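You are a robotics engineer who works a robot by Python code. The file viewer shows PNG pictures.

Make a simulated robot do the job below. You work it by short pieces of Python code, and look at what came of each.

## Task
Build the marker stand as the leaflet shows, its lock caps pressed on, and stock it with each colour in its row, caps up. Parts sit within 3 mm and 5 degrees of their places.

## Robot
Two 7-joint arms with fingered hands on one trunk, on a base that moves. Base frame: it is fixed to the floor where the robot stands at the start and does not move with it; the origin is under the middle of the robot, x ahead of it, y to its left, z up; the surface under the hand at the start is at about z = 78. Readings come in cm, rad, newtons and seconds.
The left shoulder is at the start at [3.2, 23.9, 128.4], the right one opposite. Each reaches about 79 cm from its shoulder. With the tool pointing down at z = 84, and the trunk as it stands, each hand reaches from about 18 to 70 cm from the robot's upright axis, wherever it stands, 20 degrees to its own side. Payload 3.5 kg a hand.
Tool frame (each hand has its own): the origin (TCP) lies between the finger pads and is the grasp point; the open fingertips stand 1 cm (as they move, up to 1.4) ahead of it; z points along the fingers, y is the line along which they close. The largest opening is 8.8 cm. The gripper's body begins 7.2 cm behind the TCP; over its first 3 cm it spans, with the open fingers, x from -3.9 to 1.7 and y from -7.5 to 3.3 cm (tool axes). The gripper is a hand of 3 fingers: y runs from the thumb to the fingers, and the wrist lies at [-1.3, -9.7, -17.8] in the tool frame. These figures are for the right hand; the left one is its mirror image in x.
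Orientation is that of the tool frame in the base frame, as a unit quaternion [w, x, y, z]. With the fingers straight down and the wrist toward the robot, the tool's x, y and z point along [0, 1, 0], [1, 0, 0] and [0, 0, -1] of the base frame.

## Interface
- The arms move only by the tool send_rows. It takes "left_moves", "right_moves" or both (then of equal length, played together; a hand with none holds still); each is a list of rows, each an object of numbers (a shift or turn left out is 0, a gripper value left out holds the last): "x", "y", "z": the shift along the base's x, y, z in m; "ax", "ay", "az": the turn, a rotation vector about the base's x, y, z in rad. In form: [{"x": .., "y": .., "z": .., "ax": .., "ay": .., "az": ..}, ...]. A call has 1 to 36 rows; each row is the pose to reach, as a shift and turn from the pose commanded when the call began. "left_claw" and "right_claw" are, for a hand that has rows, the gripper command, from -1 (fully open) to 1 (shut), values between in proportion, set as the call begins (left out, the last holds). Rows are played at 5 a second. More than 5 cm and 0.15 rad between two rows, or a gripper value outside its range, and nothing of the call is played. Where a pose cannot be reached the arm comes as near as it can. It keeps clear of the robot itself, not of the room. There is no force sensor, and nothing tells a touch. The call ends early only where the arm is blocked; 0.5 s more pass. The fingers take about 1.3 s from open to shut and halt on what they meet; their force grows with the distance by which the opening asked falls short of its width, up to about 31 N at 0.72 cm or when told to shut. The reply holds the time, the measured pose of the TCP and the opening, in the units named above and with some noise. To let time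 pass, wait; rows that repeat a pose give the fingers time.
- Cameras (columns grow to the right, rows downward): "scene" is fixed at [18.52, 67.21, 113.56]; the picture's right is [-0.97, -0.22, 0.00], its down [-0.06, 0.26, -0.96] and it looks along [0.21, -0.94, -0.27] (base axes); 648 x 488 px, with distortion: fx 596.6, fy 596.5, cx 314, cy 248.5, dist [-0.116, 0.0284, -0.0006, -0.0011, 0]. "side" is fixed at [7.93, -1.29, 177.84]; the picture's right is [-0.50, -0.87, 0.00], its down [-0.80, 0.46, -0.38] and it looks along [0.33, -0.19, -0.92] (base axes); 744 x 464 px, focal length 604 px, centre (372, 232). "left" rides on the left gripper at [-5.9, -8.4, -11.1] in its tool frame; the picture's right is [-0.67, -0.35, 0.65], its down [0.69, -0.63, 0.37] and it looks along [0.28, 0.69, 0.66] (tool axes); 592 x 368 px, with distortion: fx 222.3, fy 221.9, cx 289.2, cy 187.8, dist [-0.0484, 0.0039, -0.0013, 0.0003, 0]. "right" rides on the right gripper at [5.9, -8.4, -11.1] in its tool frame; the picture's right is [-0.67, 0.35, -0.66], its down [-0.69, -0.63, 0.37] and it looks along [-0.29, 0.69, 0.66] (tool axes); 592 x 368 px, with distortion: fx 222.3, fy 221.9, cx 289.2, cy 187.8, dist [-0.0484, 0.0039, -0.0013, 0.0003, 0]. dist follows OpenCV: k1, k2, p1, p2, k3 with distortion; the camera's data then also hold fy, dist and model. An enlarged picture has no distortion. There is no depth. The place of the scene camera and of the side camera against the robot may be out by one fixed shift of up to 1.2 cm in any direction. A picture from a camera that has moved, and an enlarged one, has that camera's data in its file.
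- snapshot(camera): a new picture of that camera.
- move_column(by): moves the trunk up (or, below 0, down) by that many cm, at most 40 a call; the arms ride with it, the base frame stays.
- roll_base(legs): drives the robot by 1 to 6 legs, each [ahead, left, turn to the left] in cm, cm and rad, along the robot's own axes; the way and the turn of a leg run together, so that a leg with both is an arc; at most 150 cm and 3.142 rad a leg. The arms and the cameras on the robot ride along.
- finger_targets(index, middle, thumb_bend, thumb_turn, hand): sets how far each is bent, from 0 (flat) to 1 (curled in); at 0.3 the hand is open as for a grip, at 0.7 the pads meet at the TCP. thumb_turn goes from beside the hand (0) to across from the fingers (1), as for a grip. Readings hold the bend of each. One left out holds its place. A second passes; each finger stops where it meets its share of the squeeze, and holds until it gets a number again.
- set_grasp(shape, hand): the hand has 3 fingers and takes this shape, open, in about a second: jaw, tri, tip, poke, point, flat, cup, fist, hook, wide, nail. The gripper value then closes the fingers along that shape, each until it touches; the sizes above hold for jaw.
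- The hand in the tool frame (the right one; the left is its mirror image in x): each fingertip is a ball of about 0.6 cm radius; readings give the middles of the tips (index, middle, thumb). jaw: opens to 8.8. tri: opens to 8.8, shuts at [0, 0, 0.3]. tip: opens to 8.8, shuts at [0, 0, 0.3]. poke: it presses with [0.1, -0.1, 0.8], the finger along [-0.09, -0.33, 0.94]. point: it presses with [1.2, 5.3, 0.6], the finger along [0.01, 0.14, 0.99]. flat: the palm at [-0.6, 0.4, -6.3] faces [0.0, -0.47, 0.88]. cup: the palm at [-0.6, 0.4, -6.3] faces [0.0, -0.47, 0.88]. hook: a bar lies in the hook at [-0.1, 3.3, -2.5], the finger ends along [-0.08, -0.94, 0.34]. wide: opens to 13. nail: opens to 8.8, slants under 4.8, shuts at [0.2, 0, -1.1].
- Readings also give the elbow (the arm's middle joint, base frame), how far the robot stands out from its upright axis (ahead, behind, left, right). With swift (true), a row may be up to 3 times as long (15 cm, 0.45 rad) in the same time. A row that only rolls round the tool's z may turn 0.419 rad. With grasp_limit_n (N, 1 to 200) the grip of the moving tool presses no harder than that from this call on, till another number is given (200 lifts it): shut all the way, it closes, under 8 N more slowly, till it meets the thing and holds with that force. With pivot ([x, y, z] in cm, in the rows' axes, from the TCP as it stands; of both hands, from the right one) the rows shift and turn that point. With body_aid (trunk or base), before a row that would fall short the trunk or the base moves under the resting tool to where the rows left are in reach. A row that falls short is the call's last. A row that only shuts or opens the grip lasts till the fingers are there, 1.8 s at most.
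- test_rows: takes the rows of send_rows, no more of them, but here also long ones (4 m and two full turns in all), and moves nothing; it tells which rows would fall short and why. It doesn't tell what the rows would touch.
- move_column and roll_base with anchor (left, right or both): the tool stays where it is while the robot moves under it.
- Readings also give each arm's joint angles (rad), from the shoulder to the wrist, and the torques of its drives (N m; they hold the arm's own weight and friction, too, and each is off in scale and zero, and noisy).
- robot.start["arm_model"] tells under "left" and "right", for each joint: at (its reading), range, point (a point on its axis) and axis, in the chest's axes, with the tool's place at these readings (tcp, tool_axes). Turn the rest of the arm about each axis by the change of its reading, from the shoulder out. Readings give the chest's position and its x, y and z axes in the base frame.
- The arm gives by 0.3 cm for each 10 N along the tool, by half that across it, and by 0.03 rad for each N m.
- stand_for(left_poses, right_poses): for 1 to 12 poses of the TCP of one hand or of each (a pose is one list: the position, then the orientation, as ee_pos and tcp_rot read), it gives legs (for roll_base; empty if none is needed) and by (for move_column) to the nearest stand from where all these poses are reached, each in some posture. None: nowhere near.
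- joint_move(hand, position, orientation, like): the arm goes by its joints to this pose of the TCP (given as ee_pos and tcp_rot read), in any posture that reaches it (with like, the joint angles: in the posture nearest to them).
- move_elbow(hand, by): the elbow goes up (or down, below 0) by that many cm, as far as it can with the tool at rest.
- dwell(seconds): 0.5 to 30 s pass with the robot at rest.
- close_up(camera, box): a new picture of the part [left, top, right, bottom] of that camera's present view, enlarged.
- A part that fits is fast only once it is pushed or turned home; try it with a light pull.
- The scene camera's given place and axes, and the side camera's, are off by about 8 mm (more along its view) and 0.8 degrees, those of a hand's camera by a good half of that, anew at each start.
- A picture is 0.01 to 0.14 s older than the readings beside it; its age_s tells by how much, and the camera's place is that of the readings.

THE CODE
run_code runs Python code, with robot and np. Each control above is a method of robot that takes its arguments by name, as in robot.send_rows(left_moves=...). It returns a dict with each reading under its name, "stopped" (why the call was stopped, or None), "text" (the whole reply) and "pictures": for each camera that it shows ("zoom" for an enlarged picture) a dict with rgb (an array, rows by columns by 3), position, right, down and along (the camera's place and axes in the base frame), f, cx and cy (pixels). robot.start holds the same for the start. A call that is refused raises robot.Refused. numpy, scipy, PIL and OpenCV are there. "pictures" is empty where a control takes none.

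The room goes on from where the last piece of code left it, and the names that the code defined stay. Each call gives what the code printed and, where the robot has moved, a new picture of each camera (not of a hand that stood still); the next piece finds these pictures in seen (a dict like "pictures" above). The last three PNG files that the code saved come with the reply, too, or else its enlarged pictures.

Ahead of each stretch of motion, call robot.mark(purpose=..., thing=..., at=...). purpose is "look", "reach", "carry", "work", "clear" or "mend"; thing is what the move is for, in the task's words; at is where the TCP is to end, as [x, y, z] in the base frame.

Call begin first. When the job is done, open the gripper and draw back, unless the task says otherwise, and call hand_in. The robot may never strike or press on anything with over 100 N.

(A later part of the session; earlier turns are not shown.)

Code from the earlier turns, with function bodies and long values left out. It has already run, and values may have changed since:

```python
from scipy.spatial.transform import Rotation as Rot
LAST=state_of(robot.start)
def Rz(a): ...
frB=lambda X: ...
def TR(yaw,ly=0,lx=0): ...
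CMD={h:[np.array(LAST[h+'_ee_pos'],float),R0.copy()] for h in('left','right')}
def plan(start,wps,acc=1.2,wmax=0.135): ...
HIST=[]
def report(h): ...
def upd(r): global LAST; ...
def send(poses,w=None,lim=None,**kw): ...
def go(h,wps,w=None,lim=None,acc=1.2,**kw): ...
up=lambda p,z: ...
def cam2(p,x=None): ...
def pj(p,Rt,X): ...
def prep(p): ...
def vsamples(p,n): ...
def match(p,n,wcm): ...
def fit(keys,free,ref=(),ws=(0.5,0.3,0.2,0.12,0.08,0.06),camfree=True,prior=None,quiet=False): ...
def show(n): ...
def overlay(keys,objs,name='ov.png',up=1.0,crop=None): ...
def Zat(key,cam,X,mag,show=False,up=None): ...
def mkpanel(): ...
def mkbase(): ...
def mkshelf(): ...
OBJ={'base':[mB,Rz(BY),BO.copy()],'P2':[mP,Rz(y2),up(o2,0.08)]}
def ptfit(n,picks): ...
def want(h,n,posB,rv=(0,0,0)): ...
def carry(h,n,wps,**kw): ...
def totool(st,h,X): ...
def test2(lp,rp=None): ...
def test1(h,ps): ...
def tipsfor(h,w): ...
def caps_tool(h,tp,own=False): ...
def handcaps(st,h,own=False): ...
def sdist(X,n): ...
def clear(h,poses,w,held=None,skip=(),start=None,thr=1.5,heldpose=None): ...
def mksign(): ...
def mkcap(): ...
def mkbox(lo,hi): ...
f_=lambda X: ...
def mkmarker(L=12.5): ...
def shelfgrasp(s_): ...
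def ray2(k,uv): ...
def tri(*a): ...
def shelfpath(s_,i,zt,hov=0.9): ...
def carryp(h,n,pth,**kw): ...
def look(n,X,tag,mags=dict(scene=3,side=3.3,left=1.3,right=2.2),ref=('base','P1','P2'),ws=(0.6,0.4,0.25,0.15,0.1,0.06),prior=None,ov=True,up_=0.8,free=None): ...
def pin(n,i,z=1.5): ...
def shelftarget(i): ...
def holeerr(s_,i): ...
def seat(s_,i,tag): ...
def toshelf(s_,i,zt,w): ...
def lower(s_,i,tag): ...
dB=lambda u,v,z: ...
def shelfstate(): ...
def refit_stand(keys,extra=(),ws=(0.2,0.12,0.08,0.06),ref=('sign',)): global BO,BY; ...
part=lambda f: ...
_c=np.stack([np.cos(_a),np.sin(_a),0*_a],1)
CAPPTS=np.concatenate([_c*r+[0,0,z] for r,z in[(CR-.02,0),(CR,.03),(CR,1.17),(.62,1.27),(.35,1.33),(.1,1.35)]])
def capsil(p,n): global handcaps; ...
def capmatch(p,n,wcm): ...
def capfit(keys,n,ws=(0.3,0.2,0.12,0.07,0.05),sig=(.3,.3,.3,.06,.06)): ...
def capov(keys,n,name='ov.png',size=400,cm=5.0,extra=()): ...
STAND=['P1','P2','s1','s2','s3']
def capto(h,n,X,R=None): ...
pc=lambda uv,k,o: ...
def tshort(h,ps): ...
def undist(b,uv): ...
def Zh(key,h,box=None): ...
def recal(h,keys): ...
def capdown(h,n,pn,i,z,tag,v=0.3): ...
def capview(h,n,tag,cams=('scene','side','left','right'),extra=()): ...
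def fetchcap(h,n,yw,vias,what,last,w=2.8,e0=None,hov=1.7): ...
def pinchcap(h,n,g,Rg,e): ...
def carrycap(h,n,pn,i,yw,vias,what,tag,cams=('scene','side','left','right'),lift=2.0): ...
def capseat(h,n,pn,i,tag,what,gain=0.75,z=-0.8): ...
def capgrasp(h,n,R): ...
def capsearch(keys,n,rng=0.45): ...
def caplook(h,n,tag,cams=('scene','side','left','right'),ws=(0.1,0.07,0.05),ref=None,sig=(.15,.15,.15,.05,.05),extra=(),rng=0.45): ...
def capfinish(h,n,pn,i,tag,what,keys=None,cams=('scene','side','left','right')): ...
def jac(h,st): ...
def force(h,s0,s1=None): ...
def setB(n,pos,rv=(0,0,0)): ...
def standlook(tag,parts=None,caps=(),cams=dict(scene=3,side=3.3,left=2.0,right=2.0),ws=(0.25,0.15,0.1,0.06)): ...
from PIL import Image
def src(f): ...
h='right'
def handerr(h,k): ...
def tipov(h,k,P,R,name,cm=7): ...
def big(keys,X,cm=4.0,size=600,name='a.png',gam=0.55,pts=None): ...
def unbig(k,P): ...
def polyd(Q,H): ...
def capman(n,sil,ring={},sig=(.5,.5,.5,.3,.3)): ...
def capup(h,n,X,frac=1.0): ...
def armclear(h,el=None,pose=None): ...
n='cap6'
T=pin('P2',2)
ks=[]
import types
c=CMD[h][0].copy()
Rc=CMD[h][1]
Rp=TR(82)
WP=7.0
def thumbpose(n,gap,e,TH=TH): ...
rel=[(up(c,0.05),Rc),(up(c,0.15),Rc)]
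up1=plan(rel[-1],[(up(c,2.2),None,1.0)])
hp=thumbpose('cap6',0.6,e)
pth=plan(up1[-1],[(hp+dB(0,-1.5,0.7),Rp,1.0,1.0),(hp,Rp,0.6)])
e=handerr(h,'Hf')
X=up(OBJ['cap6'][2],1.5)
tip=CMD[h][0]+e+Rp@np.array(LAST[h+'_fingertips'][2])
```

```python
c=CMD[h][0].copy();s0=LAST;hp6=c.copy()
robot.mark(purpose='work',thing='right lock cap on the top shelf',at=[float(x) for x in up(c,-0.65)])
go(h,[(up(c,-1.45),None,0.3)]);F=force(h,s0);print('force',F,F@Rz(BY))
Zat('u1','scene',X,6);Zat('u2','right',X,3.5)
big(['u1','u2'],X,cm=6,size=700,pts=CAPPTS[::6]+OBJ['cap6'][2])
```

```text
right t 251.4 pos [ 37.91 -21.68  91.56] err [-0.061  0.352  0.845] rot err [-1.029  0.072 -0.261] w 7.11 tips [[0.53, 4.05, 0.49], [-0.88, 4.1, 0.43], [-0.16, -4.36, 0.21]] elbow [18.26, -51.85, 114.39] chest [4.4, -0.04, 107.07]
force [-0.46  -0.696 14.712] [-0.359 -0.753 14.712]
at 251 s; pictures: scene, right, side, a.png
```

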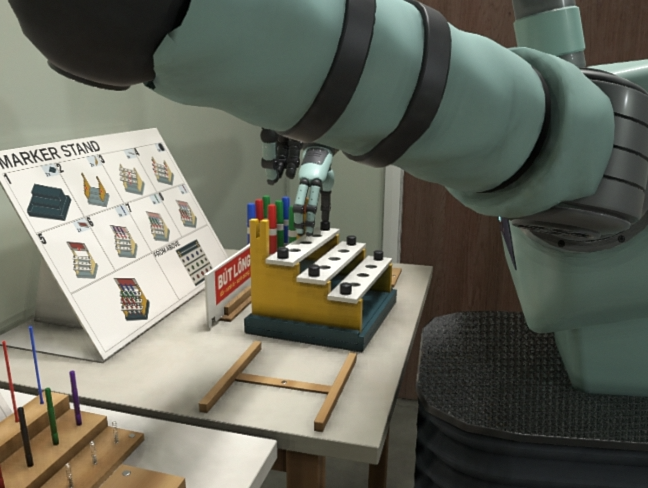

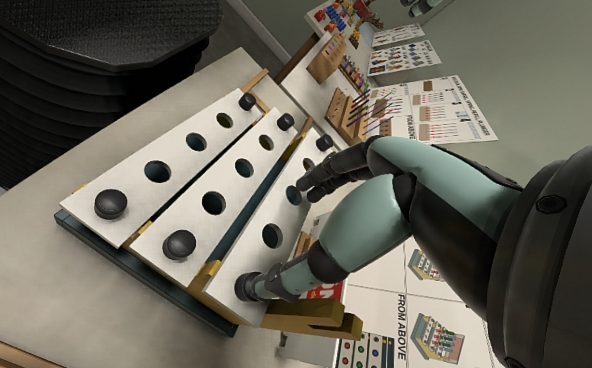

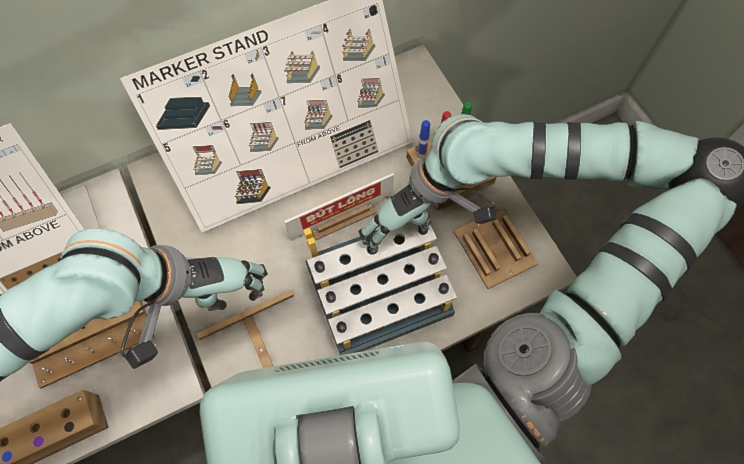

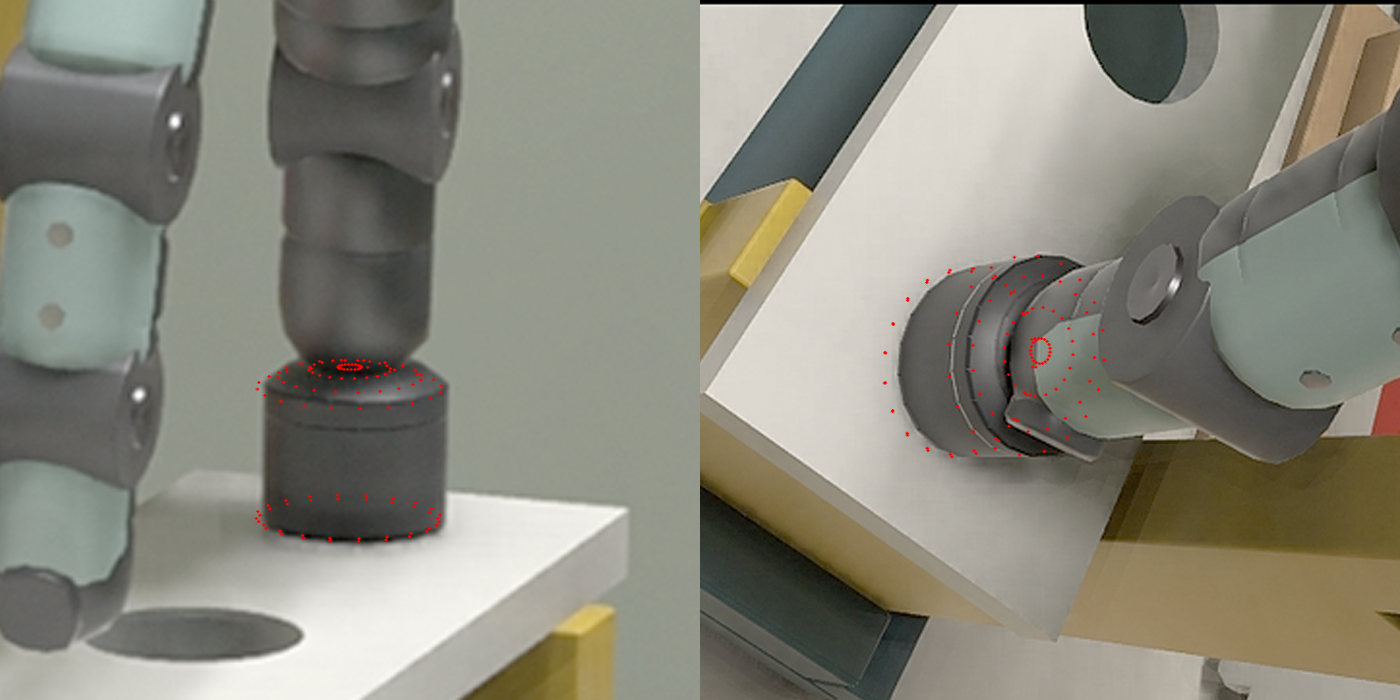

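```python
go(h,[(up(c,-2.1),None,0.25)]);F=force(h,s0);print('force',F@Rz(BY))
Zat('u1','scene',X,6);Zat('u2','right',X,3.5)
big(['u1','u2'],X,cm=6,size=700,pts=CAPPTS[::6]+OBJ['cap6'][2],name='b.png')
def nextthumb(nprev,n,what):
    global X,e
    c=CMD[h][0].copy();TH=np.array([-0.1,-4.25,0.25]);hp=thumbpose(n,0.5,e,TH)
    top=thumbpose(nprev,1.0,e,TH)
    pth=plan(CMD[h],[(np.array([c[0],c[1],top[2]]),None,0.8,0.6),(np.array([hp[0],hp[1],top[2]-0.3]),Rp,1.8,1.5),(hp,Rp,0.8)])
    clear(h,pth[3:],WP,start=pth[2]);assert tshort(h,pth)
    robot.mark(purpose='reach',thing=what+', to press it',at=[float(x) for x in hp]);send({h:pth})
    Zh('Hf',h);fit(['Hf'],[],STAND+['base'],ws=(0.4,0.2,0.12,0.08,0.06));e=handerr(h,'Hf')
    X=up(OBJ[n][2],1.5);Zat('u1','scene',X,6);Zat('u2','right',X,3.5)
    tip=CMD[h][0]+e+Rp@np.array(LAST[h+'_fingertips'][2]);d=(tip-up(OBJ[n][2],1.35));print('thumb vs cap top',d@Rz(BY))
    big(['u1','u2'],X,cm=6,size=700,pts=np.concatenate([tip+_c[::4]*0.6,tip+_c[::4][:,[0,2,1]]*0.6]));return d
d=nextthumb('cap6','cap4','right lock cap on the middle shelf')
```

```text
right t 252.5 pos [ 37.92 -21.69  91.38] err [-0.051  0.342  1.315] rot err [-2.074 -0.085 -0.147] w 7.26 tips [[0.53, 4.05, 0.49], [-0.88, 4.1, 0.43], [-0.11, -4.54, 0.11]] elbow [18.54, -52.01, 114.18] chest [4.4, 0.13, 107.09]
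force [-0.18  -0.003 25.809]
rows 6 clearances {('hand', 'P2'): (0.8, 5, 'seg10'), ('hand', 'cap6'): (0.71, 0, 'seg10'), ('hand', 's1'): (1.02, 5, 'seg5'), ('hand', 'cap4'): (0.46, 5, 'seg10')}
every row is in reac
right t 254.7 pos [ 33.41 -21.03  90.45] err [-0.063  0.32   0.395] rot err [ 0.114 -0.008 -0.024] w 7.07 tips [[0.53, 4.05, 0.49], [-0.88, 4.1, 0.43], [-0.08, -4.18, 0.18]] elbow [15.05, -52.05, 115.6] chest [4.47, -0.0, 107.09]
inliers []
 cam right [ 0.002  0.03  -0.261] [0.03  0.052 0.011]
hand error [-0.048  0.348  0.219] reading error [-0.063  0.32   0.395]
thumb vs cap top [-0.037  0.138  1.187]
at 255 s; pictures: scene, right, side, b.png, a.png
```

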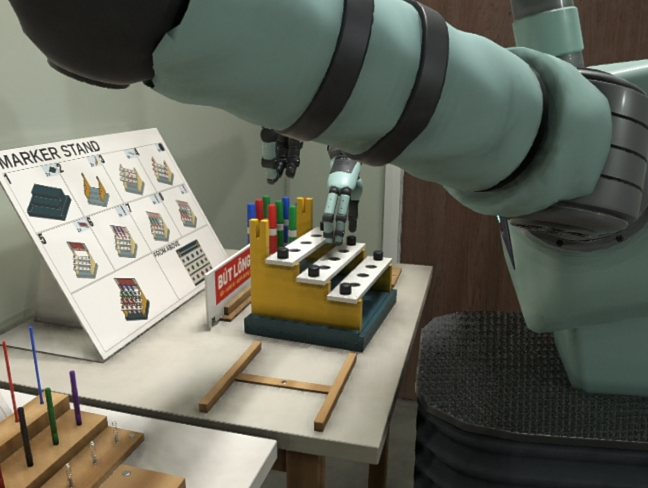

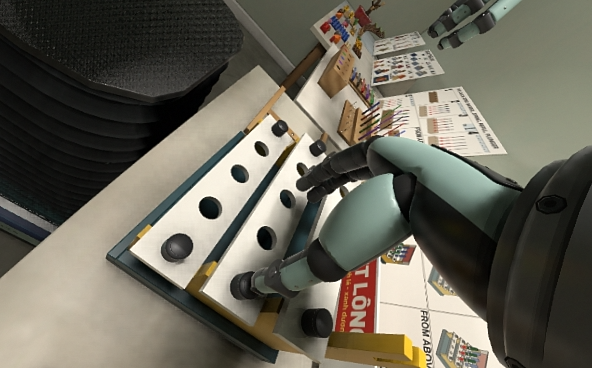

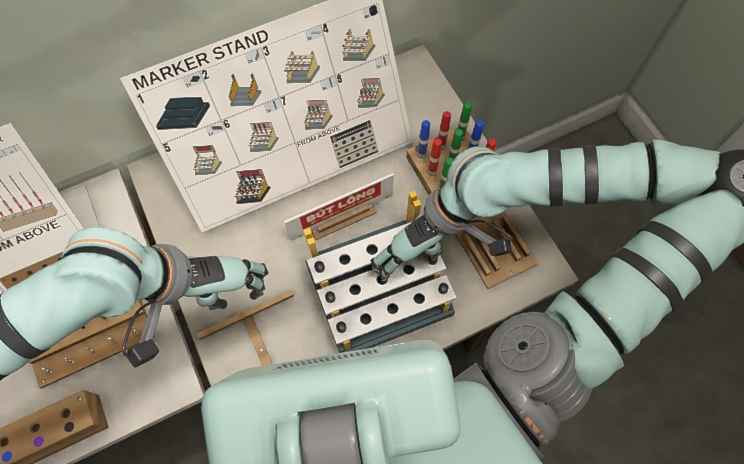

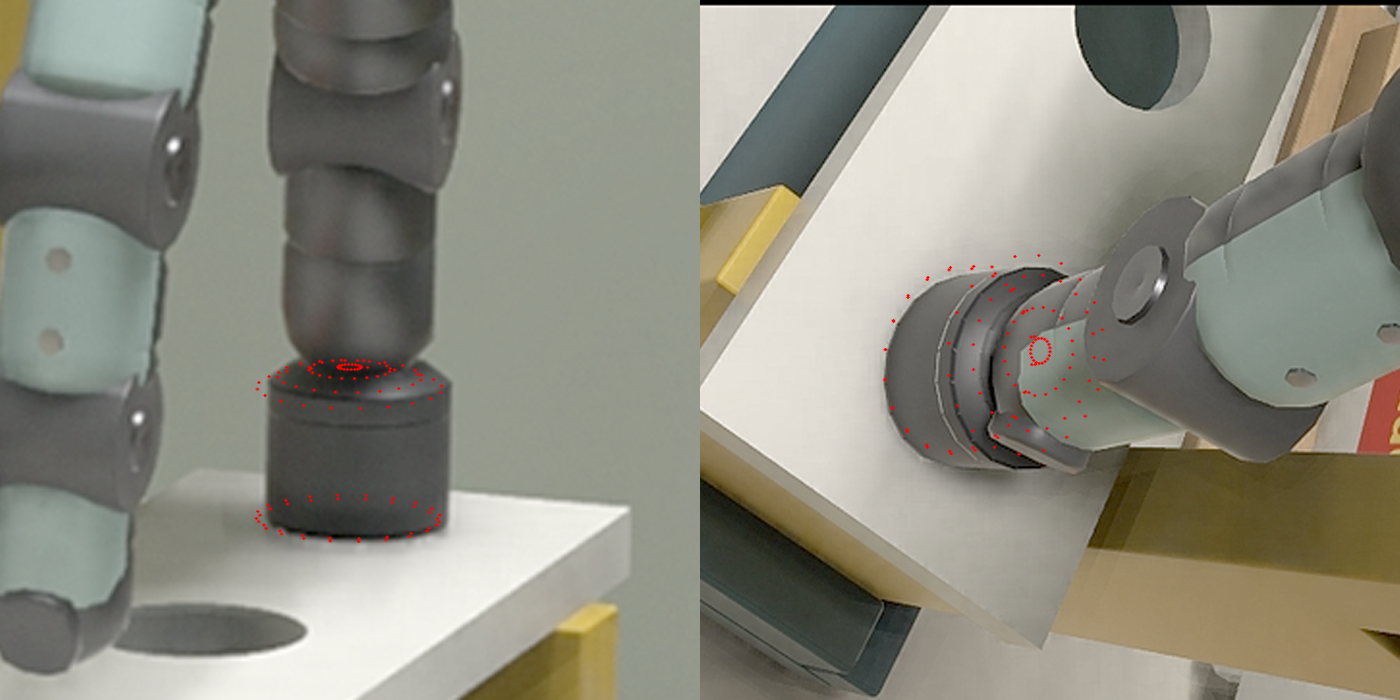

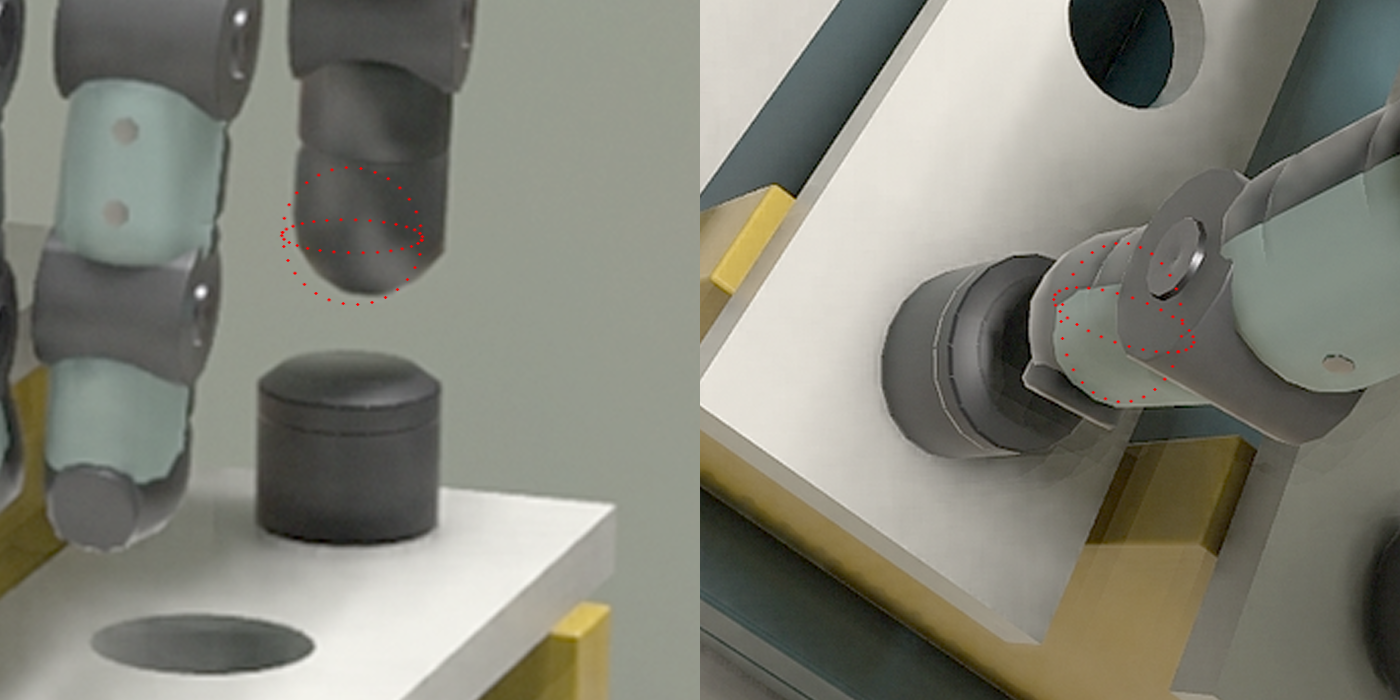

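```python
def pressit(n,what,corr,depth=2.15):
    c=CMD[h][0].copy();s0=LAST;a=c+corr
    robot.mark(purpose='work',thing=what,at=[float(x) for x in up(a,-0.65)])
    go(h,[(up(a,-0.35),None,0.35,0.15),(up(a,-depth),None,0.3)]);print('force',force(h,s0)@Rz(BY))
    X=up(OBJ[n][2],1.5);Zat('u1','scene',X,6);Zat('u2','right',X,3.5)
    big(['u1','u2'],X,cm=6,size=700,pts=CAPPTS[::6]+OBJ[n][2],name='b.png')
pressit('cap4','right lock cap on the middle shelf',dB(0.14,-0.12,0))
e=np.array([-0.15,0.37,0.2])
d=nextthumb('cap4','cap5','right lock cap on the front shelf')
```

```text
right t 256.7 pos [ 33.42 -21.16  89.33] err [-0.175  0.329  1.425] rot err [-1.952  0.022 -0.261] w 7.3 tips [[0.53, 4.05, 0.49], [-0.88, 4.1, 0.43], [-0.02, -4.51, 0.18]] elbow [16.25, -52.03, 114.83] chest [4.17, 0.1, 107.11]
force [-1.415 -0.539 26.735]
rows 6 clearances {('hand', 'P2'): (0.8, 5, 'seg10'), ('hand', 's1'): (1.19, 0, 'seg5'), ('hand', 'cap4'): (0.65, 0, 'seg10'), ('hand', 's2'): (0.92, 5, 'seg5'), ('hand', 'cap5'): (0.46, 5, 'seg10')}
(row 7: joint 1, 4 at its end (1 is at the shoulder); short by 0.5 cm and 0.0 rad; the last pose is in reach with the trunk moved by 5.0 cm; )
Traceback (most recent call last):
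  File "code127", line 9, in <module>
    d=nextthumb('cap4','cap5','right lock cap on the front shelf')
  File "code126", line 9, in nextthumb
    clear(h,pth[3:],WP,start=pth[2]);assert tshort(h,pth)
                                            ~~~~~~^^^^^^^
AssertionError
at 257 s; pictures: scene, right, side, b.png
```

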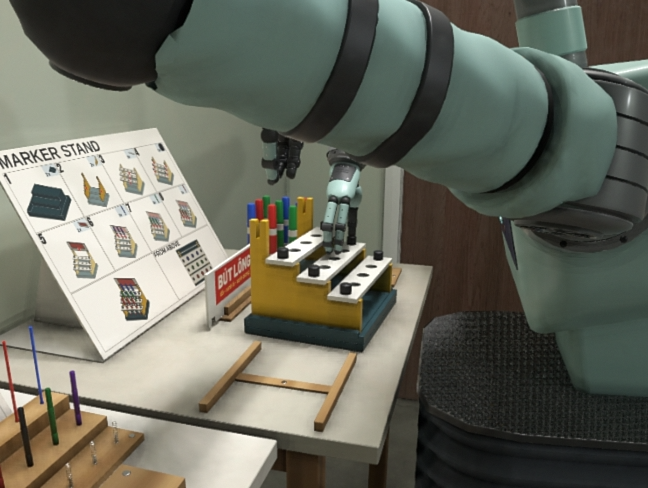

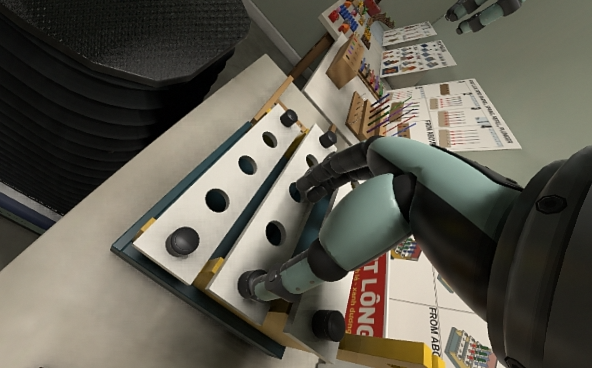

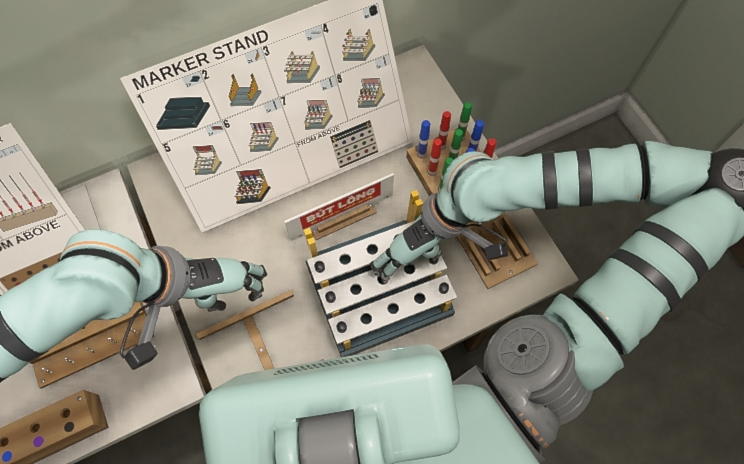

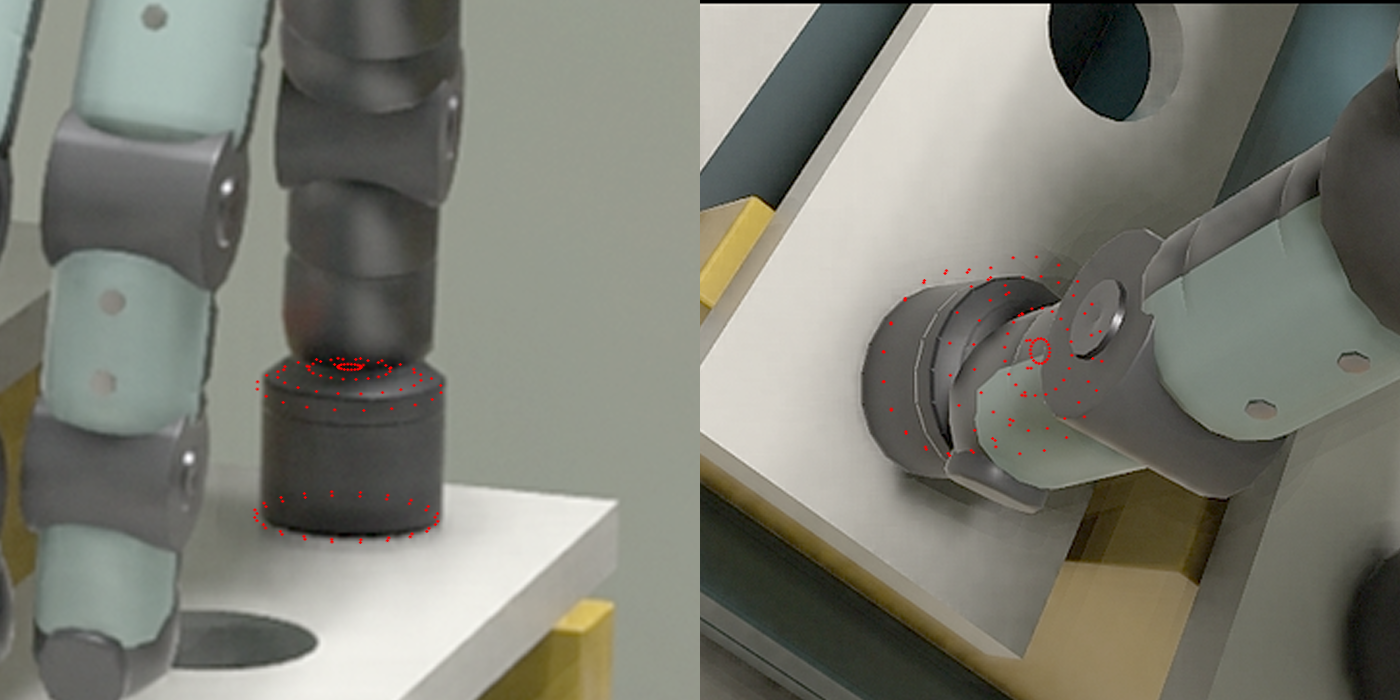

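```python
c=CMD[h][0].copy();top=thumbpose('cap4',1.6,e,np.array([-0.1,-4.25,0.25]))
hp=thumbpose('cap5',0.5,e,np.array([-0.1,-4.25,0.25]))
robot.mark(purpose='reach',thing='right lock cap on the front shelf, to press it',at=[float(x) for x in hp])
go(h,[(np.array([c[0],c[1],top[2]]),None,1.0,0.8),(np.array([c[0]-1.5,c[1]+0.2,top[2]]),None,1.0)])
r=robot.move_column(by=20,anchor='both');upd(r);report('right');report('left');print(r['text'][:300])
```

```text
right t 258.9 pos [ 32.08 -21.1   91.51] err [-0.015  0.189  0.354] rot err [ 0.122  0.106 -0.261] w 7.07 tips [[0.53, 4.05, 0.49], [-0.88, 4.1, 0.43], [-0.01, -4.18, 0.22]] elbow [13.84, -52.39, 116.39] chest [4.4, -0.07, 107.32]
right t 262.6 pos [ 31.91 -21.02  91.43] err [-0.185  0.269  0.274] rot err [ 0.13   0.221 -0.024] w 7.07 tips [[0.53, 4.05, 0.49], [-0.88, 4.1, 0.43], [-0.03, -4.12, 0.23]] elbow [12.06, -50.39, 116.89] chest [-1.89, -0.11, 127.94]
left t 262.6 pos [ 36.83   3.09 103.04] err [-0.17  0.09  0.04] rot err [ 0.005  0.114 -0.158] w 2.77 tips [[-0.47, 1.97, 0.36], [1.08, 2.07, 0.31], [0.05, -2.08, 0.3]] elbow [29.55, 39.2, 126.43] chest [-1.89, -0.11, 127.94]
time: 262.6
left_ee_pos: [36.83, 3.09, 103.04]
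left_tcp_rot: [0.0, 0.999, -0.045, -0.001]
left_grip_width: 2.77
left_shape: jaw
left_bend: [0.57, 0.57, 0.58, 1.0]
left_fingertips: [[-0.47, 1.97, 0.36], [1.08, 2.07, 0.31], [0.05, -2.08, 0.3]]
left_joint angles: [1.306, 0.892, -1.386, 1.962, 1.934, -0
at 263 s; pictures: scene, right, side
```

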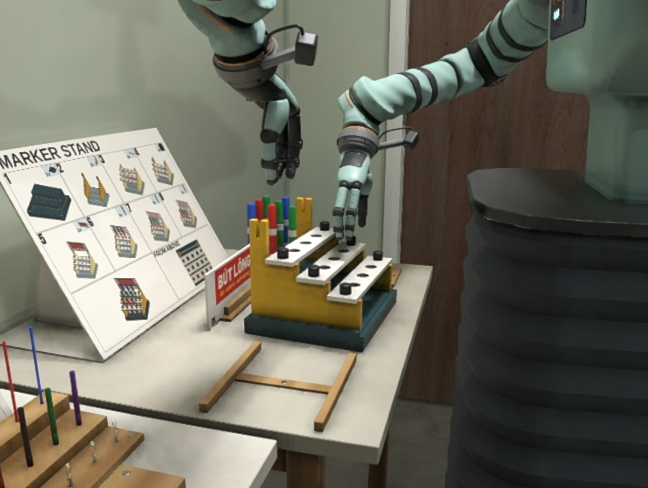

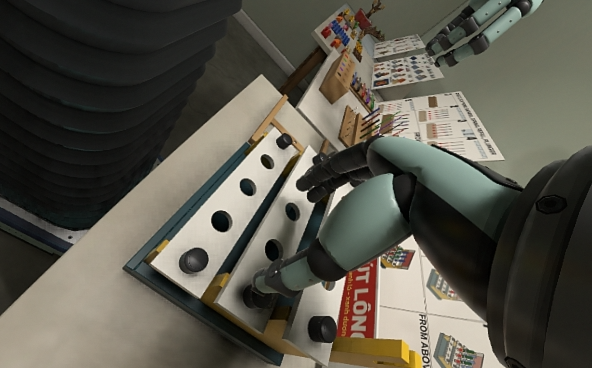

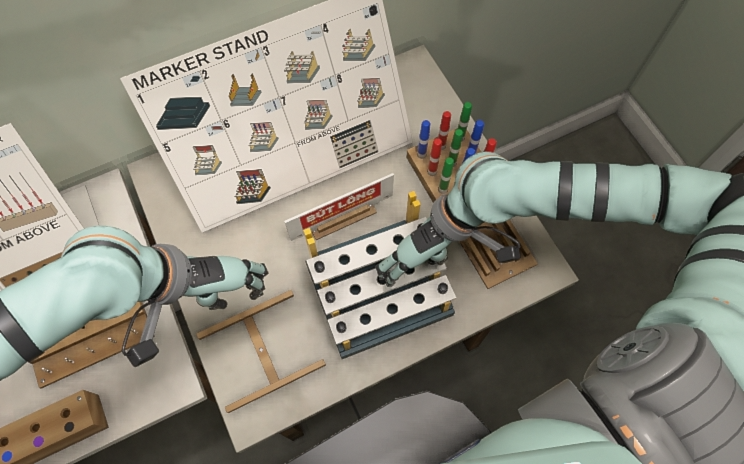

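```python
def thumbcheck(n):
    global e
    Zh('Hf',h);fit(['Hf'],[],STAND+['base'],ws=(0.4,0.2,0.12,0.08,0.06));e=handerr(h,'Hf')
    X=up(OBJ[n][2],1.5);Zat('u1','scene',X,6);Zat('u2','right',X,3.5)
    tip=CMD[h][0]+e+Rp@np.array(LAST[h+'_fingertips'][2]);d=(tip-up(OBJ[n][2],1.35));print('thumb vs cap top',d@Rz(BY))
    big(['u1','u2'],X,cm=6,size=700,pts=np.concatenate([tip+_c[::4]*0.6,tip+_c[::4][:,[0,2,1]]*0.6]));return d
e=np.array([-0.15,0.25,0.12]);hp=thumbpose('cap5',0.5,e,np.array([-0.05,-4.2,0.23]))
pth=plan(CMD[h],[(up(hp,1.8),Rp,1.8,1.5),(hp,Rp,0.8)]);clear(h,pth,WP);assert tshort(h,pth+[(up(hp,-2.2),Rp)])
send({h:pth});d=thumbcheck('cap5')
```

```text
rows 5 clearances {('hand', 's2'): (0.9, 4, 'seg5'), ('hand', 'cap5'): (0.52, 4, 'seg10'), ('hand', 'P2'): (0.86, 4, 'seg10')}
every row is in reac
right t 264.0 pos [ 28.85 -20.64  88.42] err [-0.316  0.122  0.303] rot err [ 0.122  0.106 -0.024] w 7.07 tips [[0.53, 4.05, 0.49], [-0.88, 4.1, 0.43], [-0.03, -4.12, 0.23]] elbow [10.45, -50.42, 115.74] chest [-1.88, -0.11, 127.92]
inliers []
 cam right [-0.018 -0.131 -0.181] [ 0.054 -0.042  0.047]
hand error [-0.232  0.21   0.084] reading error [-0.316  0.122  0.303]
thumb vs cap top [-0.096  0.029  1.064]
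at 264 s; pictures: scene, right, side, a.png
```

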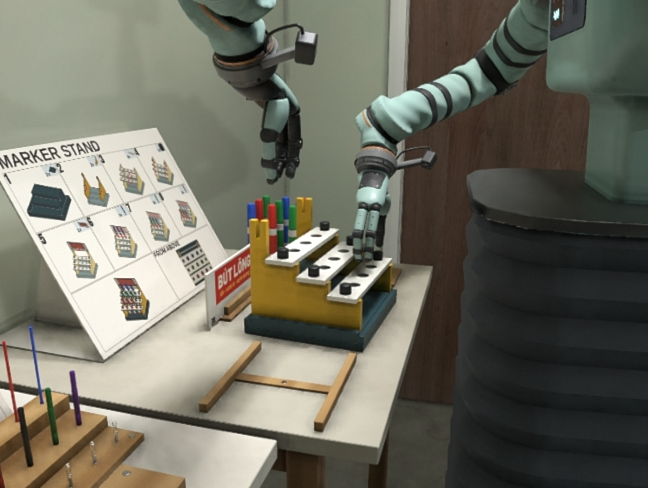

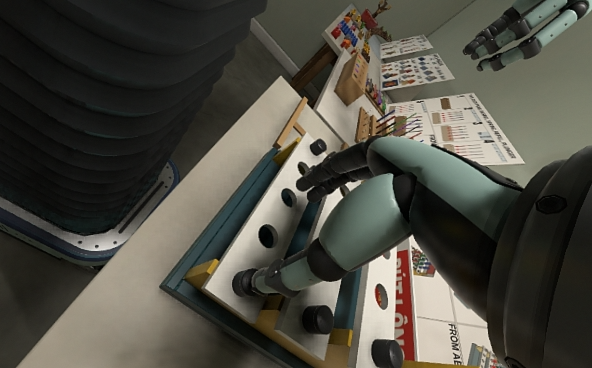

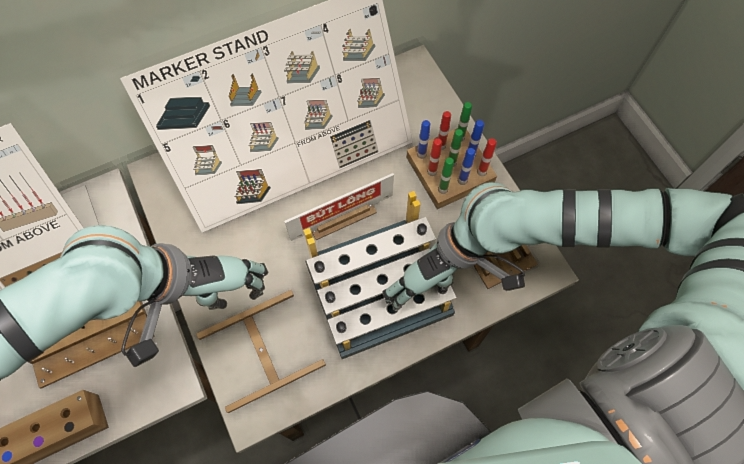

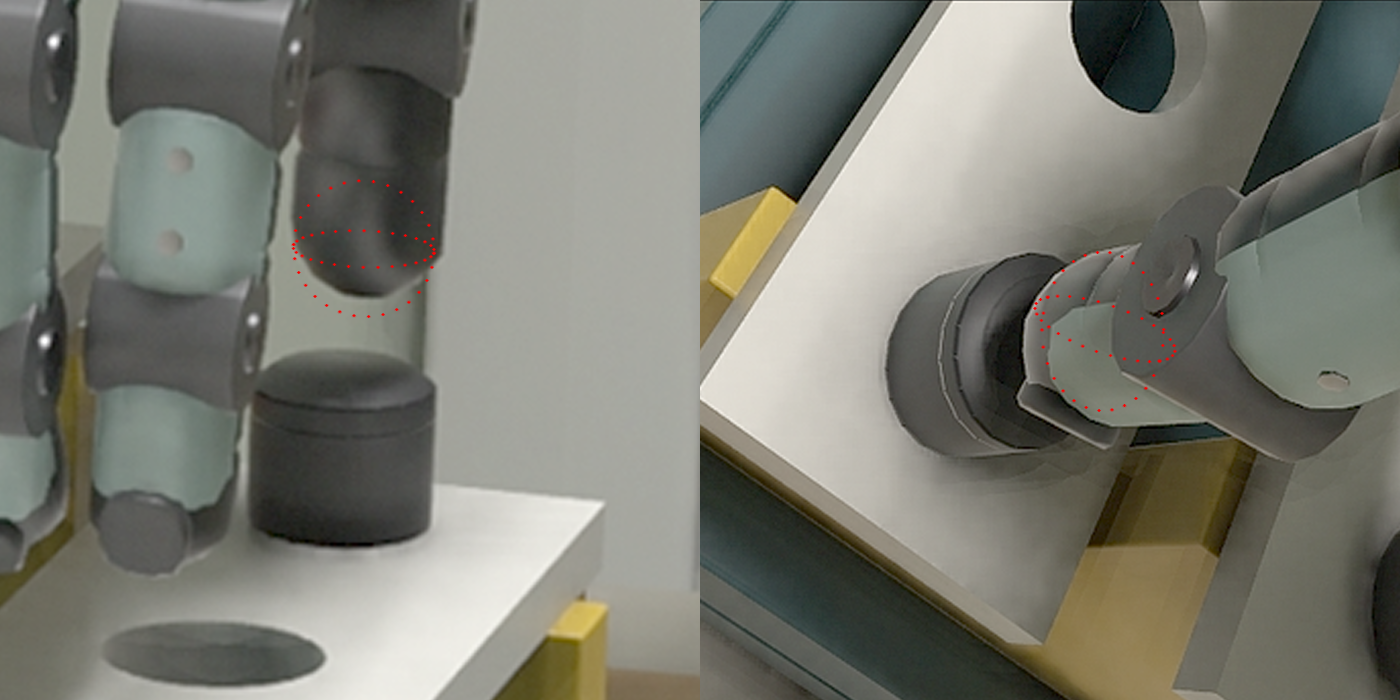

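```python
pressit('cap5','right lock cap on the front shelf',dB(0.2,-0.03,0),depth=2.1)
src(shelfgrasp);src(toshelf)
for st in HIST:
    if st['time']<110 and st['right_grip_width']<1.3: print(st['time'],st['right_ee_pos'],st['right_grip_width'],st['right_fingertips'])
```

```text
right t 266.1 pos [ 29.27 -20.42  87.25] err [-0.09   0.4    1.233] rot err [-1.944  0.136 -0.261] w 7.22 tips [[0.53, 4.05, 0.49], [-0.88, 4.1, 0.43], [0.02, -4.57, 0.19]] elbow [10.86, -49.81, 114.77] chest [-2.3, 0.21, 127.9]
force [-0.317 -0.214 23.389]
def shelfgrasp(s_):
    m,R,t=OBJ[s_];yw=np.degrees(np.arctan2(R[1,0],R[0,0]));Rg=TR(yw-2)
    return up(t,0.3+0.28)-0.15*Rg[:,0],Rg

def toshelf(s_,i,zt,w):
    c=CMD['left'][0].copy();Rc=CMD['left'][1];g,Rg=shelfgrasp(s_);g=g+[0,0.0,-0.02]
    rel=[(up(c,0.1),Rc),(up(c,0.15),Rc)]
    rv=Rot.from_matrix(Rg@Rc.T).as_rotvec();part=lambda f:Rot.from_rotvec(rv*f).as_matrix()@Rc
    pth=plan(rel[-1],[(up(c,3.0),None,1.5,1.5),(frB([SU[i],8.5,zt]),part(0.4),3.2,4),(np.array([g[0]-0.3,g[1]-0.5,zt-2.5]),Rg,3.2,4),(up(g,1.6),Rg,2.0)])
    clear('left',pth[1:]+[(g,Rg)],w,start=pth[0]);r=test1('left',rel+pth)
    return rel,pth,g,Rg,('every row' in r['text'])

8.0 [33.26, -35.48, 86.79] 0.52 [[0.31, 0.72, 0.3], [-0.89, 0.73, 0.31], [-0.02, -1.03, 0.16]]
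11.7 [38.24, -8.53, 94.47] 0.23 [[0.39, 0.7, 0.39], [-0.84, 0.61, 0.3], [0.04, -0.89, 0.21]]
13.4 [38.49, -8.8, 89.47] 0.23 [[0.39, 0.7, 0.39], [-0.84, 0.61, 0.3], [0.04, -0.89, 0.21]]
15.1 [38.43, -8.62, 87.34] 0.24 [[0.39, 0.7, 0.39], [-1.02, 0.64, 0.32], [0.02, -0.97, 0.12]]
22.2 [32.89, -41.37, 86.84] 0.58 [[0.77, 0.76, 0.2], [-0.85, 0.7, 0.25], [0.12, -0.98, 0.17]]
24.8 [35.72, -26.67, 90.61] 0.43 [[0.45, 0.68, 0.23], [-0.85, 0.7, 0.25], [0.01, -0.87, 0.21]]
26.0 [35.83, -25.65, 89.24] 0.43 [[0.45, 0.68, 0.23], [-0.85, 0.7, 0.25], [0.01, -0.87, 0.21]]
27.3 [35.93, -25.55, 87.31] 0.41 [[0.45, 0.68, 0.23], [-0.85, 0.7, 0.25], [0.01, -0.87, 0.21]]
at 266 s; pictures: scene, right, side, b.png
```

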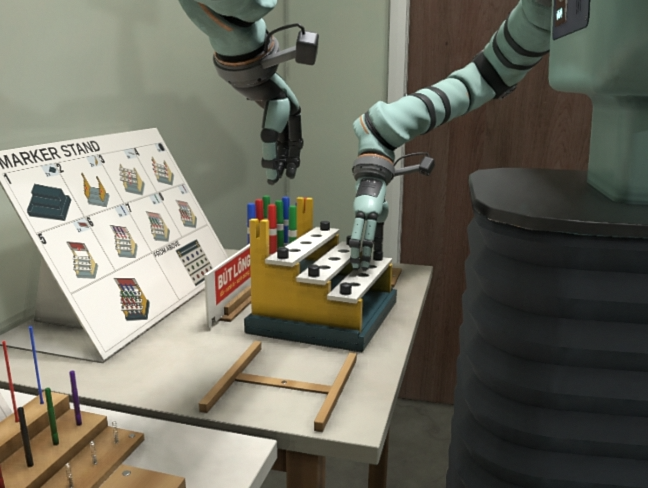

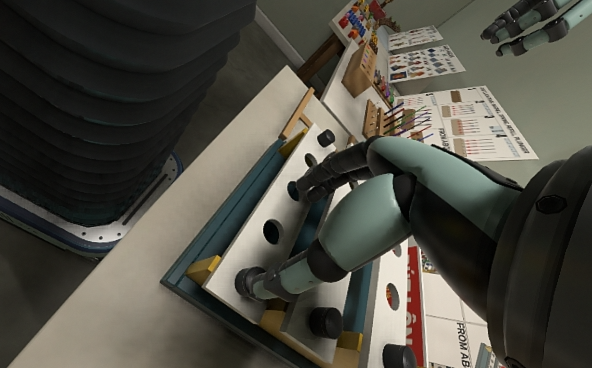

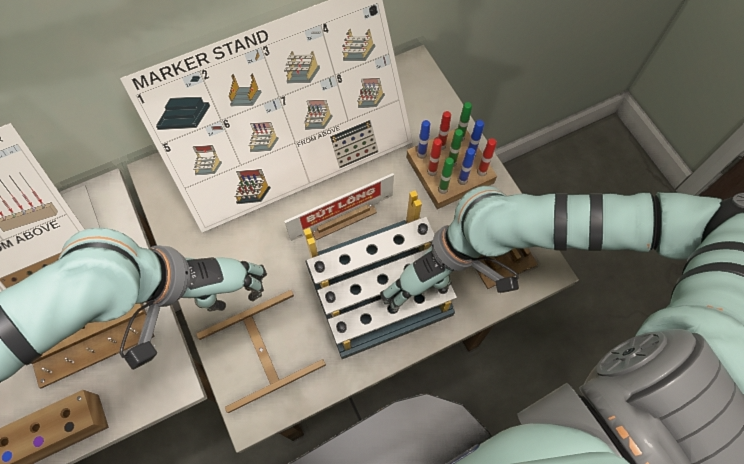

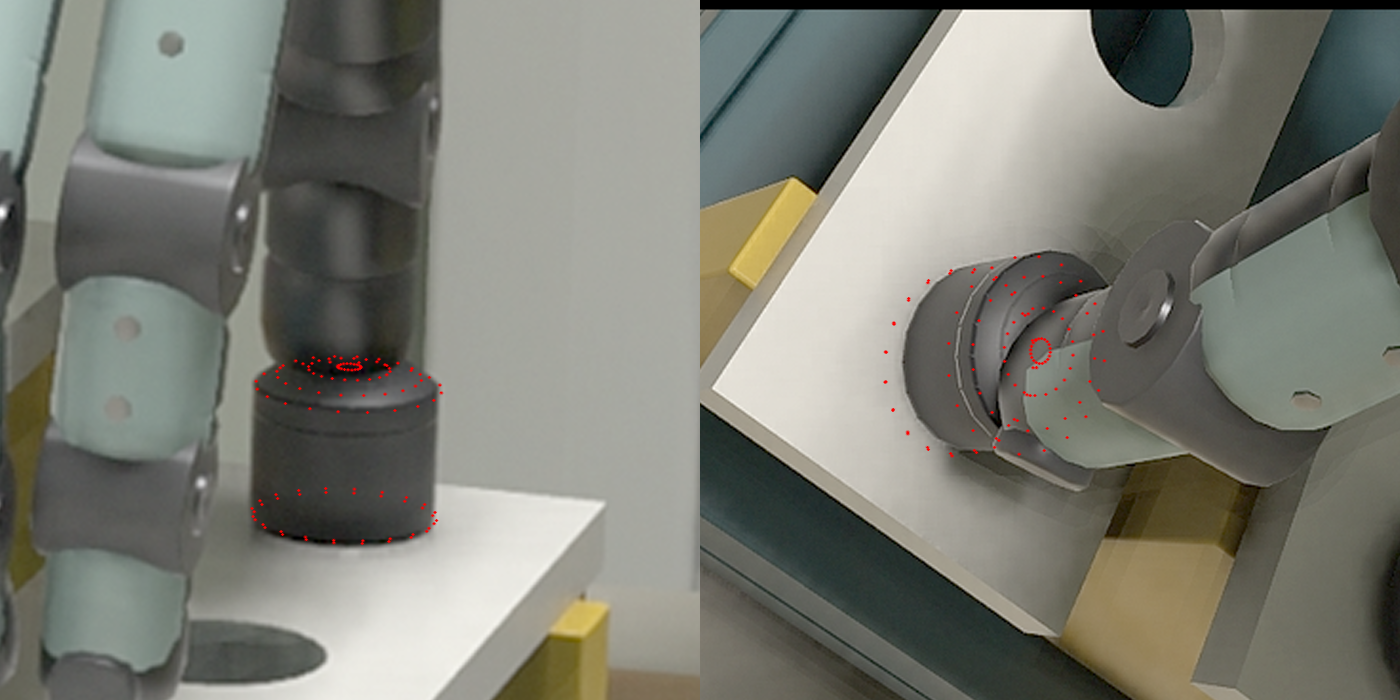

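```python
s1_=LAST;go(h,[(up(CMD[h][0],-0.25),None,0.25)]);print('extra',force(h,s1_))
X=up(OBJ['sign'][2],4)
Zat('g1','scene',X,3.5);Zat('g2','side',X,4);fit(['g1','g2'],['sign'],['base'],ws=(0.3,0.2,0.1,0.06),camfree=False)
overlay(['g1','g2'],['sign'],'ov.png',up=1.0)
m,Rs,ts=OBJ['sign'];print(ts,np.degrees(Rot.from_matrix(Rs).as_rotvec()))
ysg=np.degrees(np.arctan2(Rs[1,0],Rs[0,0]))
for off in (0,-1.5):
  for dy in (0,4):
    Rg=TR(ysg+dy);g=ts+Rs@np.array([0,off,6.8])+0.0*Rg[:,0]
    print(off,dy,end=' ');clear(h,[(g,Rg)],3.0,start=(up(g,14),Rg),skip=['sign'],thr=4)
    tshort(h,[(np.array([33,-21,98]),TR(60)),(np.array([45,-20,99]),TR(15)),(up(g,10),Rg),(g,Rg),(up(g,17.5),Rg),(frB([6.73,off,102]),TR(-4)),(frB([6.73,off,97.7]),TR(-4))])
```

```text
right t 267.0 pos [ 29.24 -20.47  87.2 ] err [-0.12   0.35   1.433] rot err [-2.295  0.046 -0.375] w 7.23 tips [[0.53, 4.05, 0.49], [-0.88, 4.1, 0.43], [0.02, -4.36, 0.19]] elbow [10.89, -49.99, 114.79] chest [-2.35, 0.2, 127.9]
extra [-0.296 -1.5    5.453]
inliers [('g1', 'sign', 458, 0.94), ('g2', 'sign', 551, 0.95)]
sign in stand frame [14.872  1.082 78.58 ] rotvec deg [-0.105 -0.099  4.798]
[ 50.271 -18.02   78.58 ] [-0.111 -0.091 -3.223]
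0 0 rows 1 clearances {('hand', 'base'): (3.89, 0, 'seg12'), ('hand', 'P2'): (3.79, 0, 'seg15'), ('hand', 'P1'): (1.06, 0, 'seg16')}
every row is in reac
0 4 rows 1 clearances {('hand', 'base'): (3.91, 0, 'seg12'), ('hand', 'P2'): (3.43, 0, 'seg15'), ('hand', 'P1'): (1.49, 0, 'seg16')}
every row is in reac
-1.5 0 rows 1 clearances {('hand', 'base'): (3.99, 0, 'seg12'), ('hand', 'P2'): (2.56, 0, 'seg15'), ('hand', 'P1'): (2.1, 0, 'seg16')}
every row is in reac
-1.5 4 rows 1 clearances {('hand', 'P2'): (2.23, 0, 'seg15'), ('hand', 'P1'): (2.64, 0, 'seg16')}
every row is in reac
at 267 s; pictures: scene, side, ov.png
```

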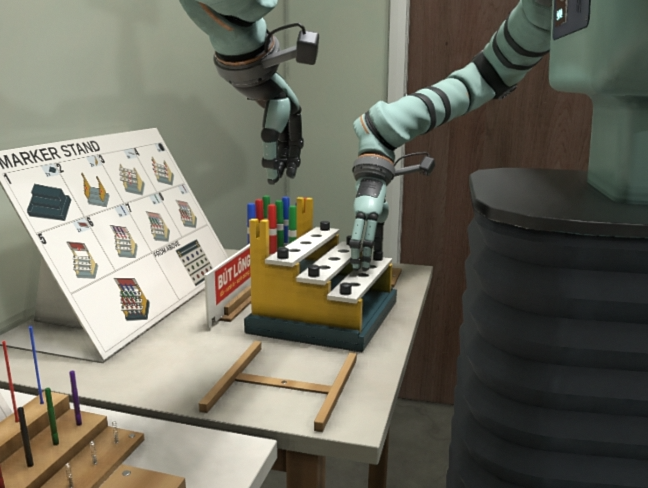

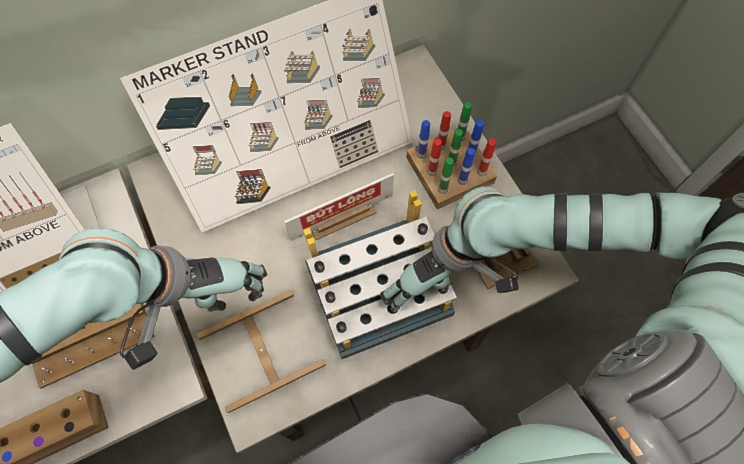

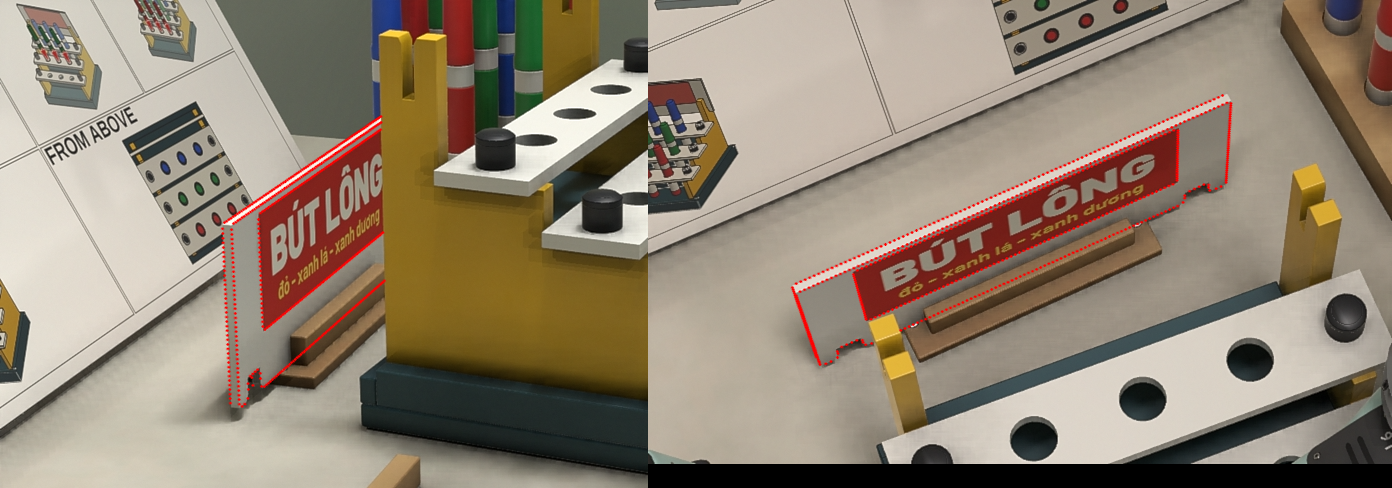

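```python
Rg=TR(ysg+3);g=ts+Rs@np.array([0,-0.7,6.85]);e0=np.array([-0.1,0.2,0.1])
c=CMD[h][0].copy()
pth=plan(CMD[h],[(up(c,4.5),None,1.5,2.0),(np.array([34,-21,98.5]),TR(62),3.5,4.0),(np.array([48,-19.5,98.5]),TR(8),3.5,4.0),(up(g-e0,6),Rg,2.5,2.0),(g-e0,Rg,1.5)])
clear(h,pth[3:],3.0,start=pth[2],thr=3);clear(h,pth[:8],7.0,thr=1);assert tshort(h,pth)
robot.mark(purpose='reach',thing='sign',at=[float(x) for x in g])
send({h:pth[:4]});send({h:pth[4:]},{h:3.0}) if False else None
```

```text
rows 19 clearances {('hand', 'P2'): (2.77, 18, 'seg15'), ('hand', 's2'): (1.82, 0, 'seg5'), ('hand', 'cap5'): (2.54, 0, 'seg11'), ('hand', 'sign'): (1.19, 17, 'seg10'), ('hand', 'P1'): (1.97, 18, 'seg16')}
rows 8 clearances {('hand', 'P2'): (-0.57, 0, 'seg10'), ('hand', 's2'): (0.33, 0, 'seg7'), ('hand', 's3'): (-0.35, 0, 'seg5'), ('hand', 'cap5'): (-1.03, 0, 'seg10')}
every row is in reac
right t 268.3 pos [ 29.71 -20.62  91.44] err [-0.151  0.219  0.448] rot err [-0.104  0.124  0.057] w 7.12 tips [[0.53, 4.05, 0.49], [-0.88, 4.1, 0.43], [-0.03, -4.1, 0.37]] elbow [11.02, -51.26, 117.39] chest [-1.9, -0.09, 127.93]
at 268 s; pictures: scene, right, side
```

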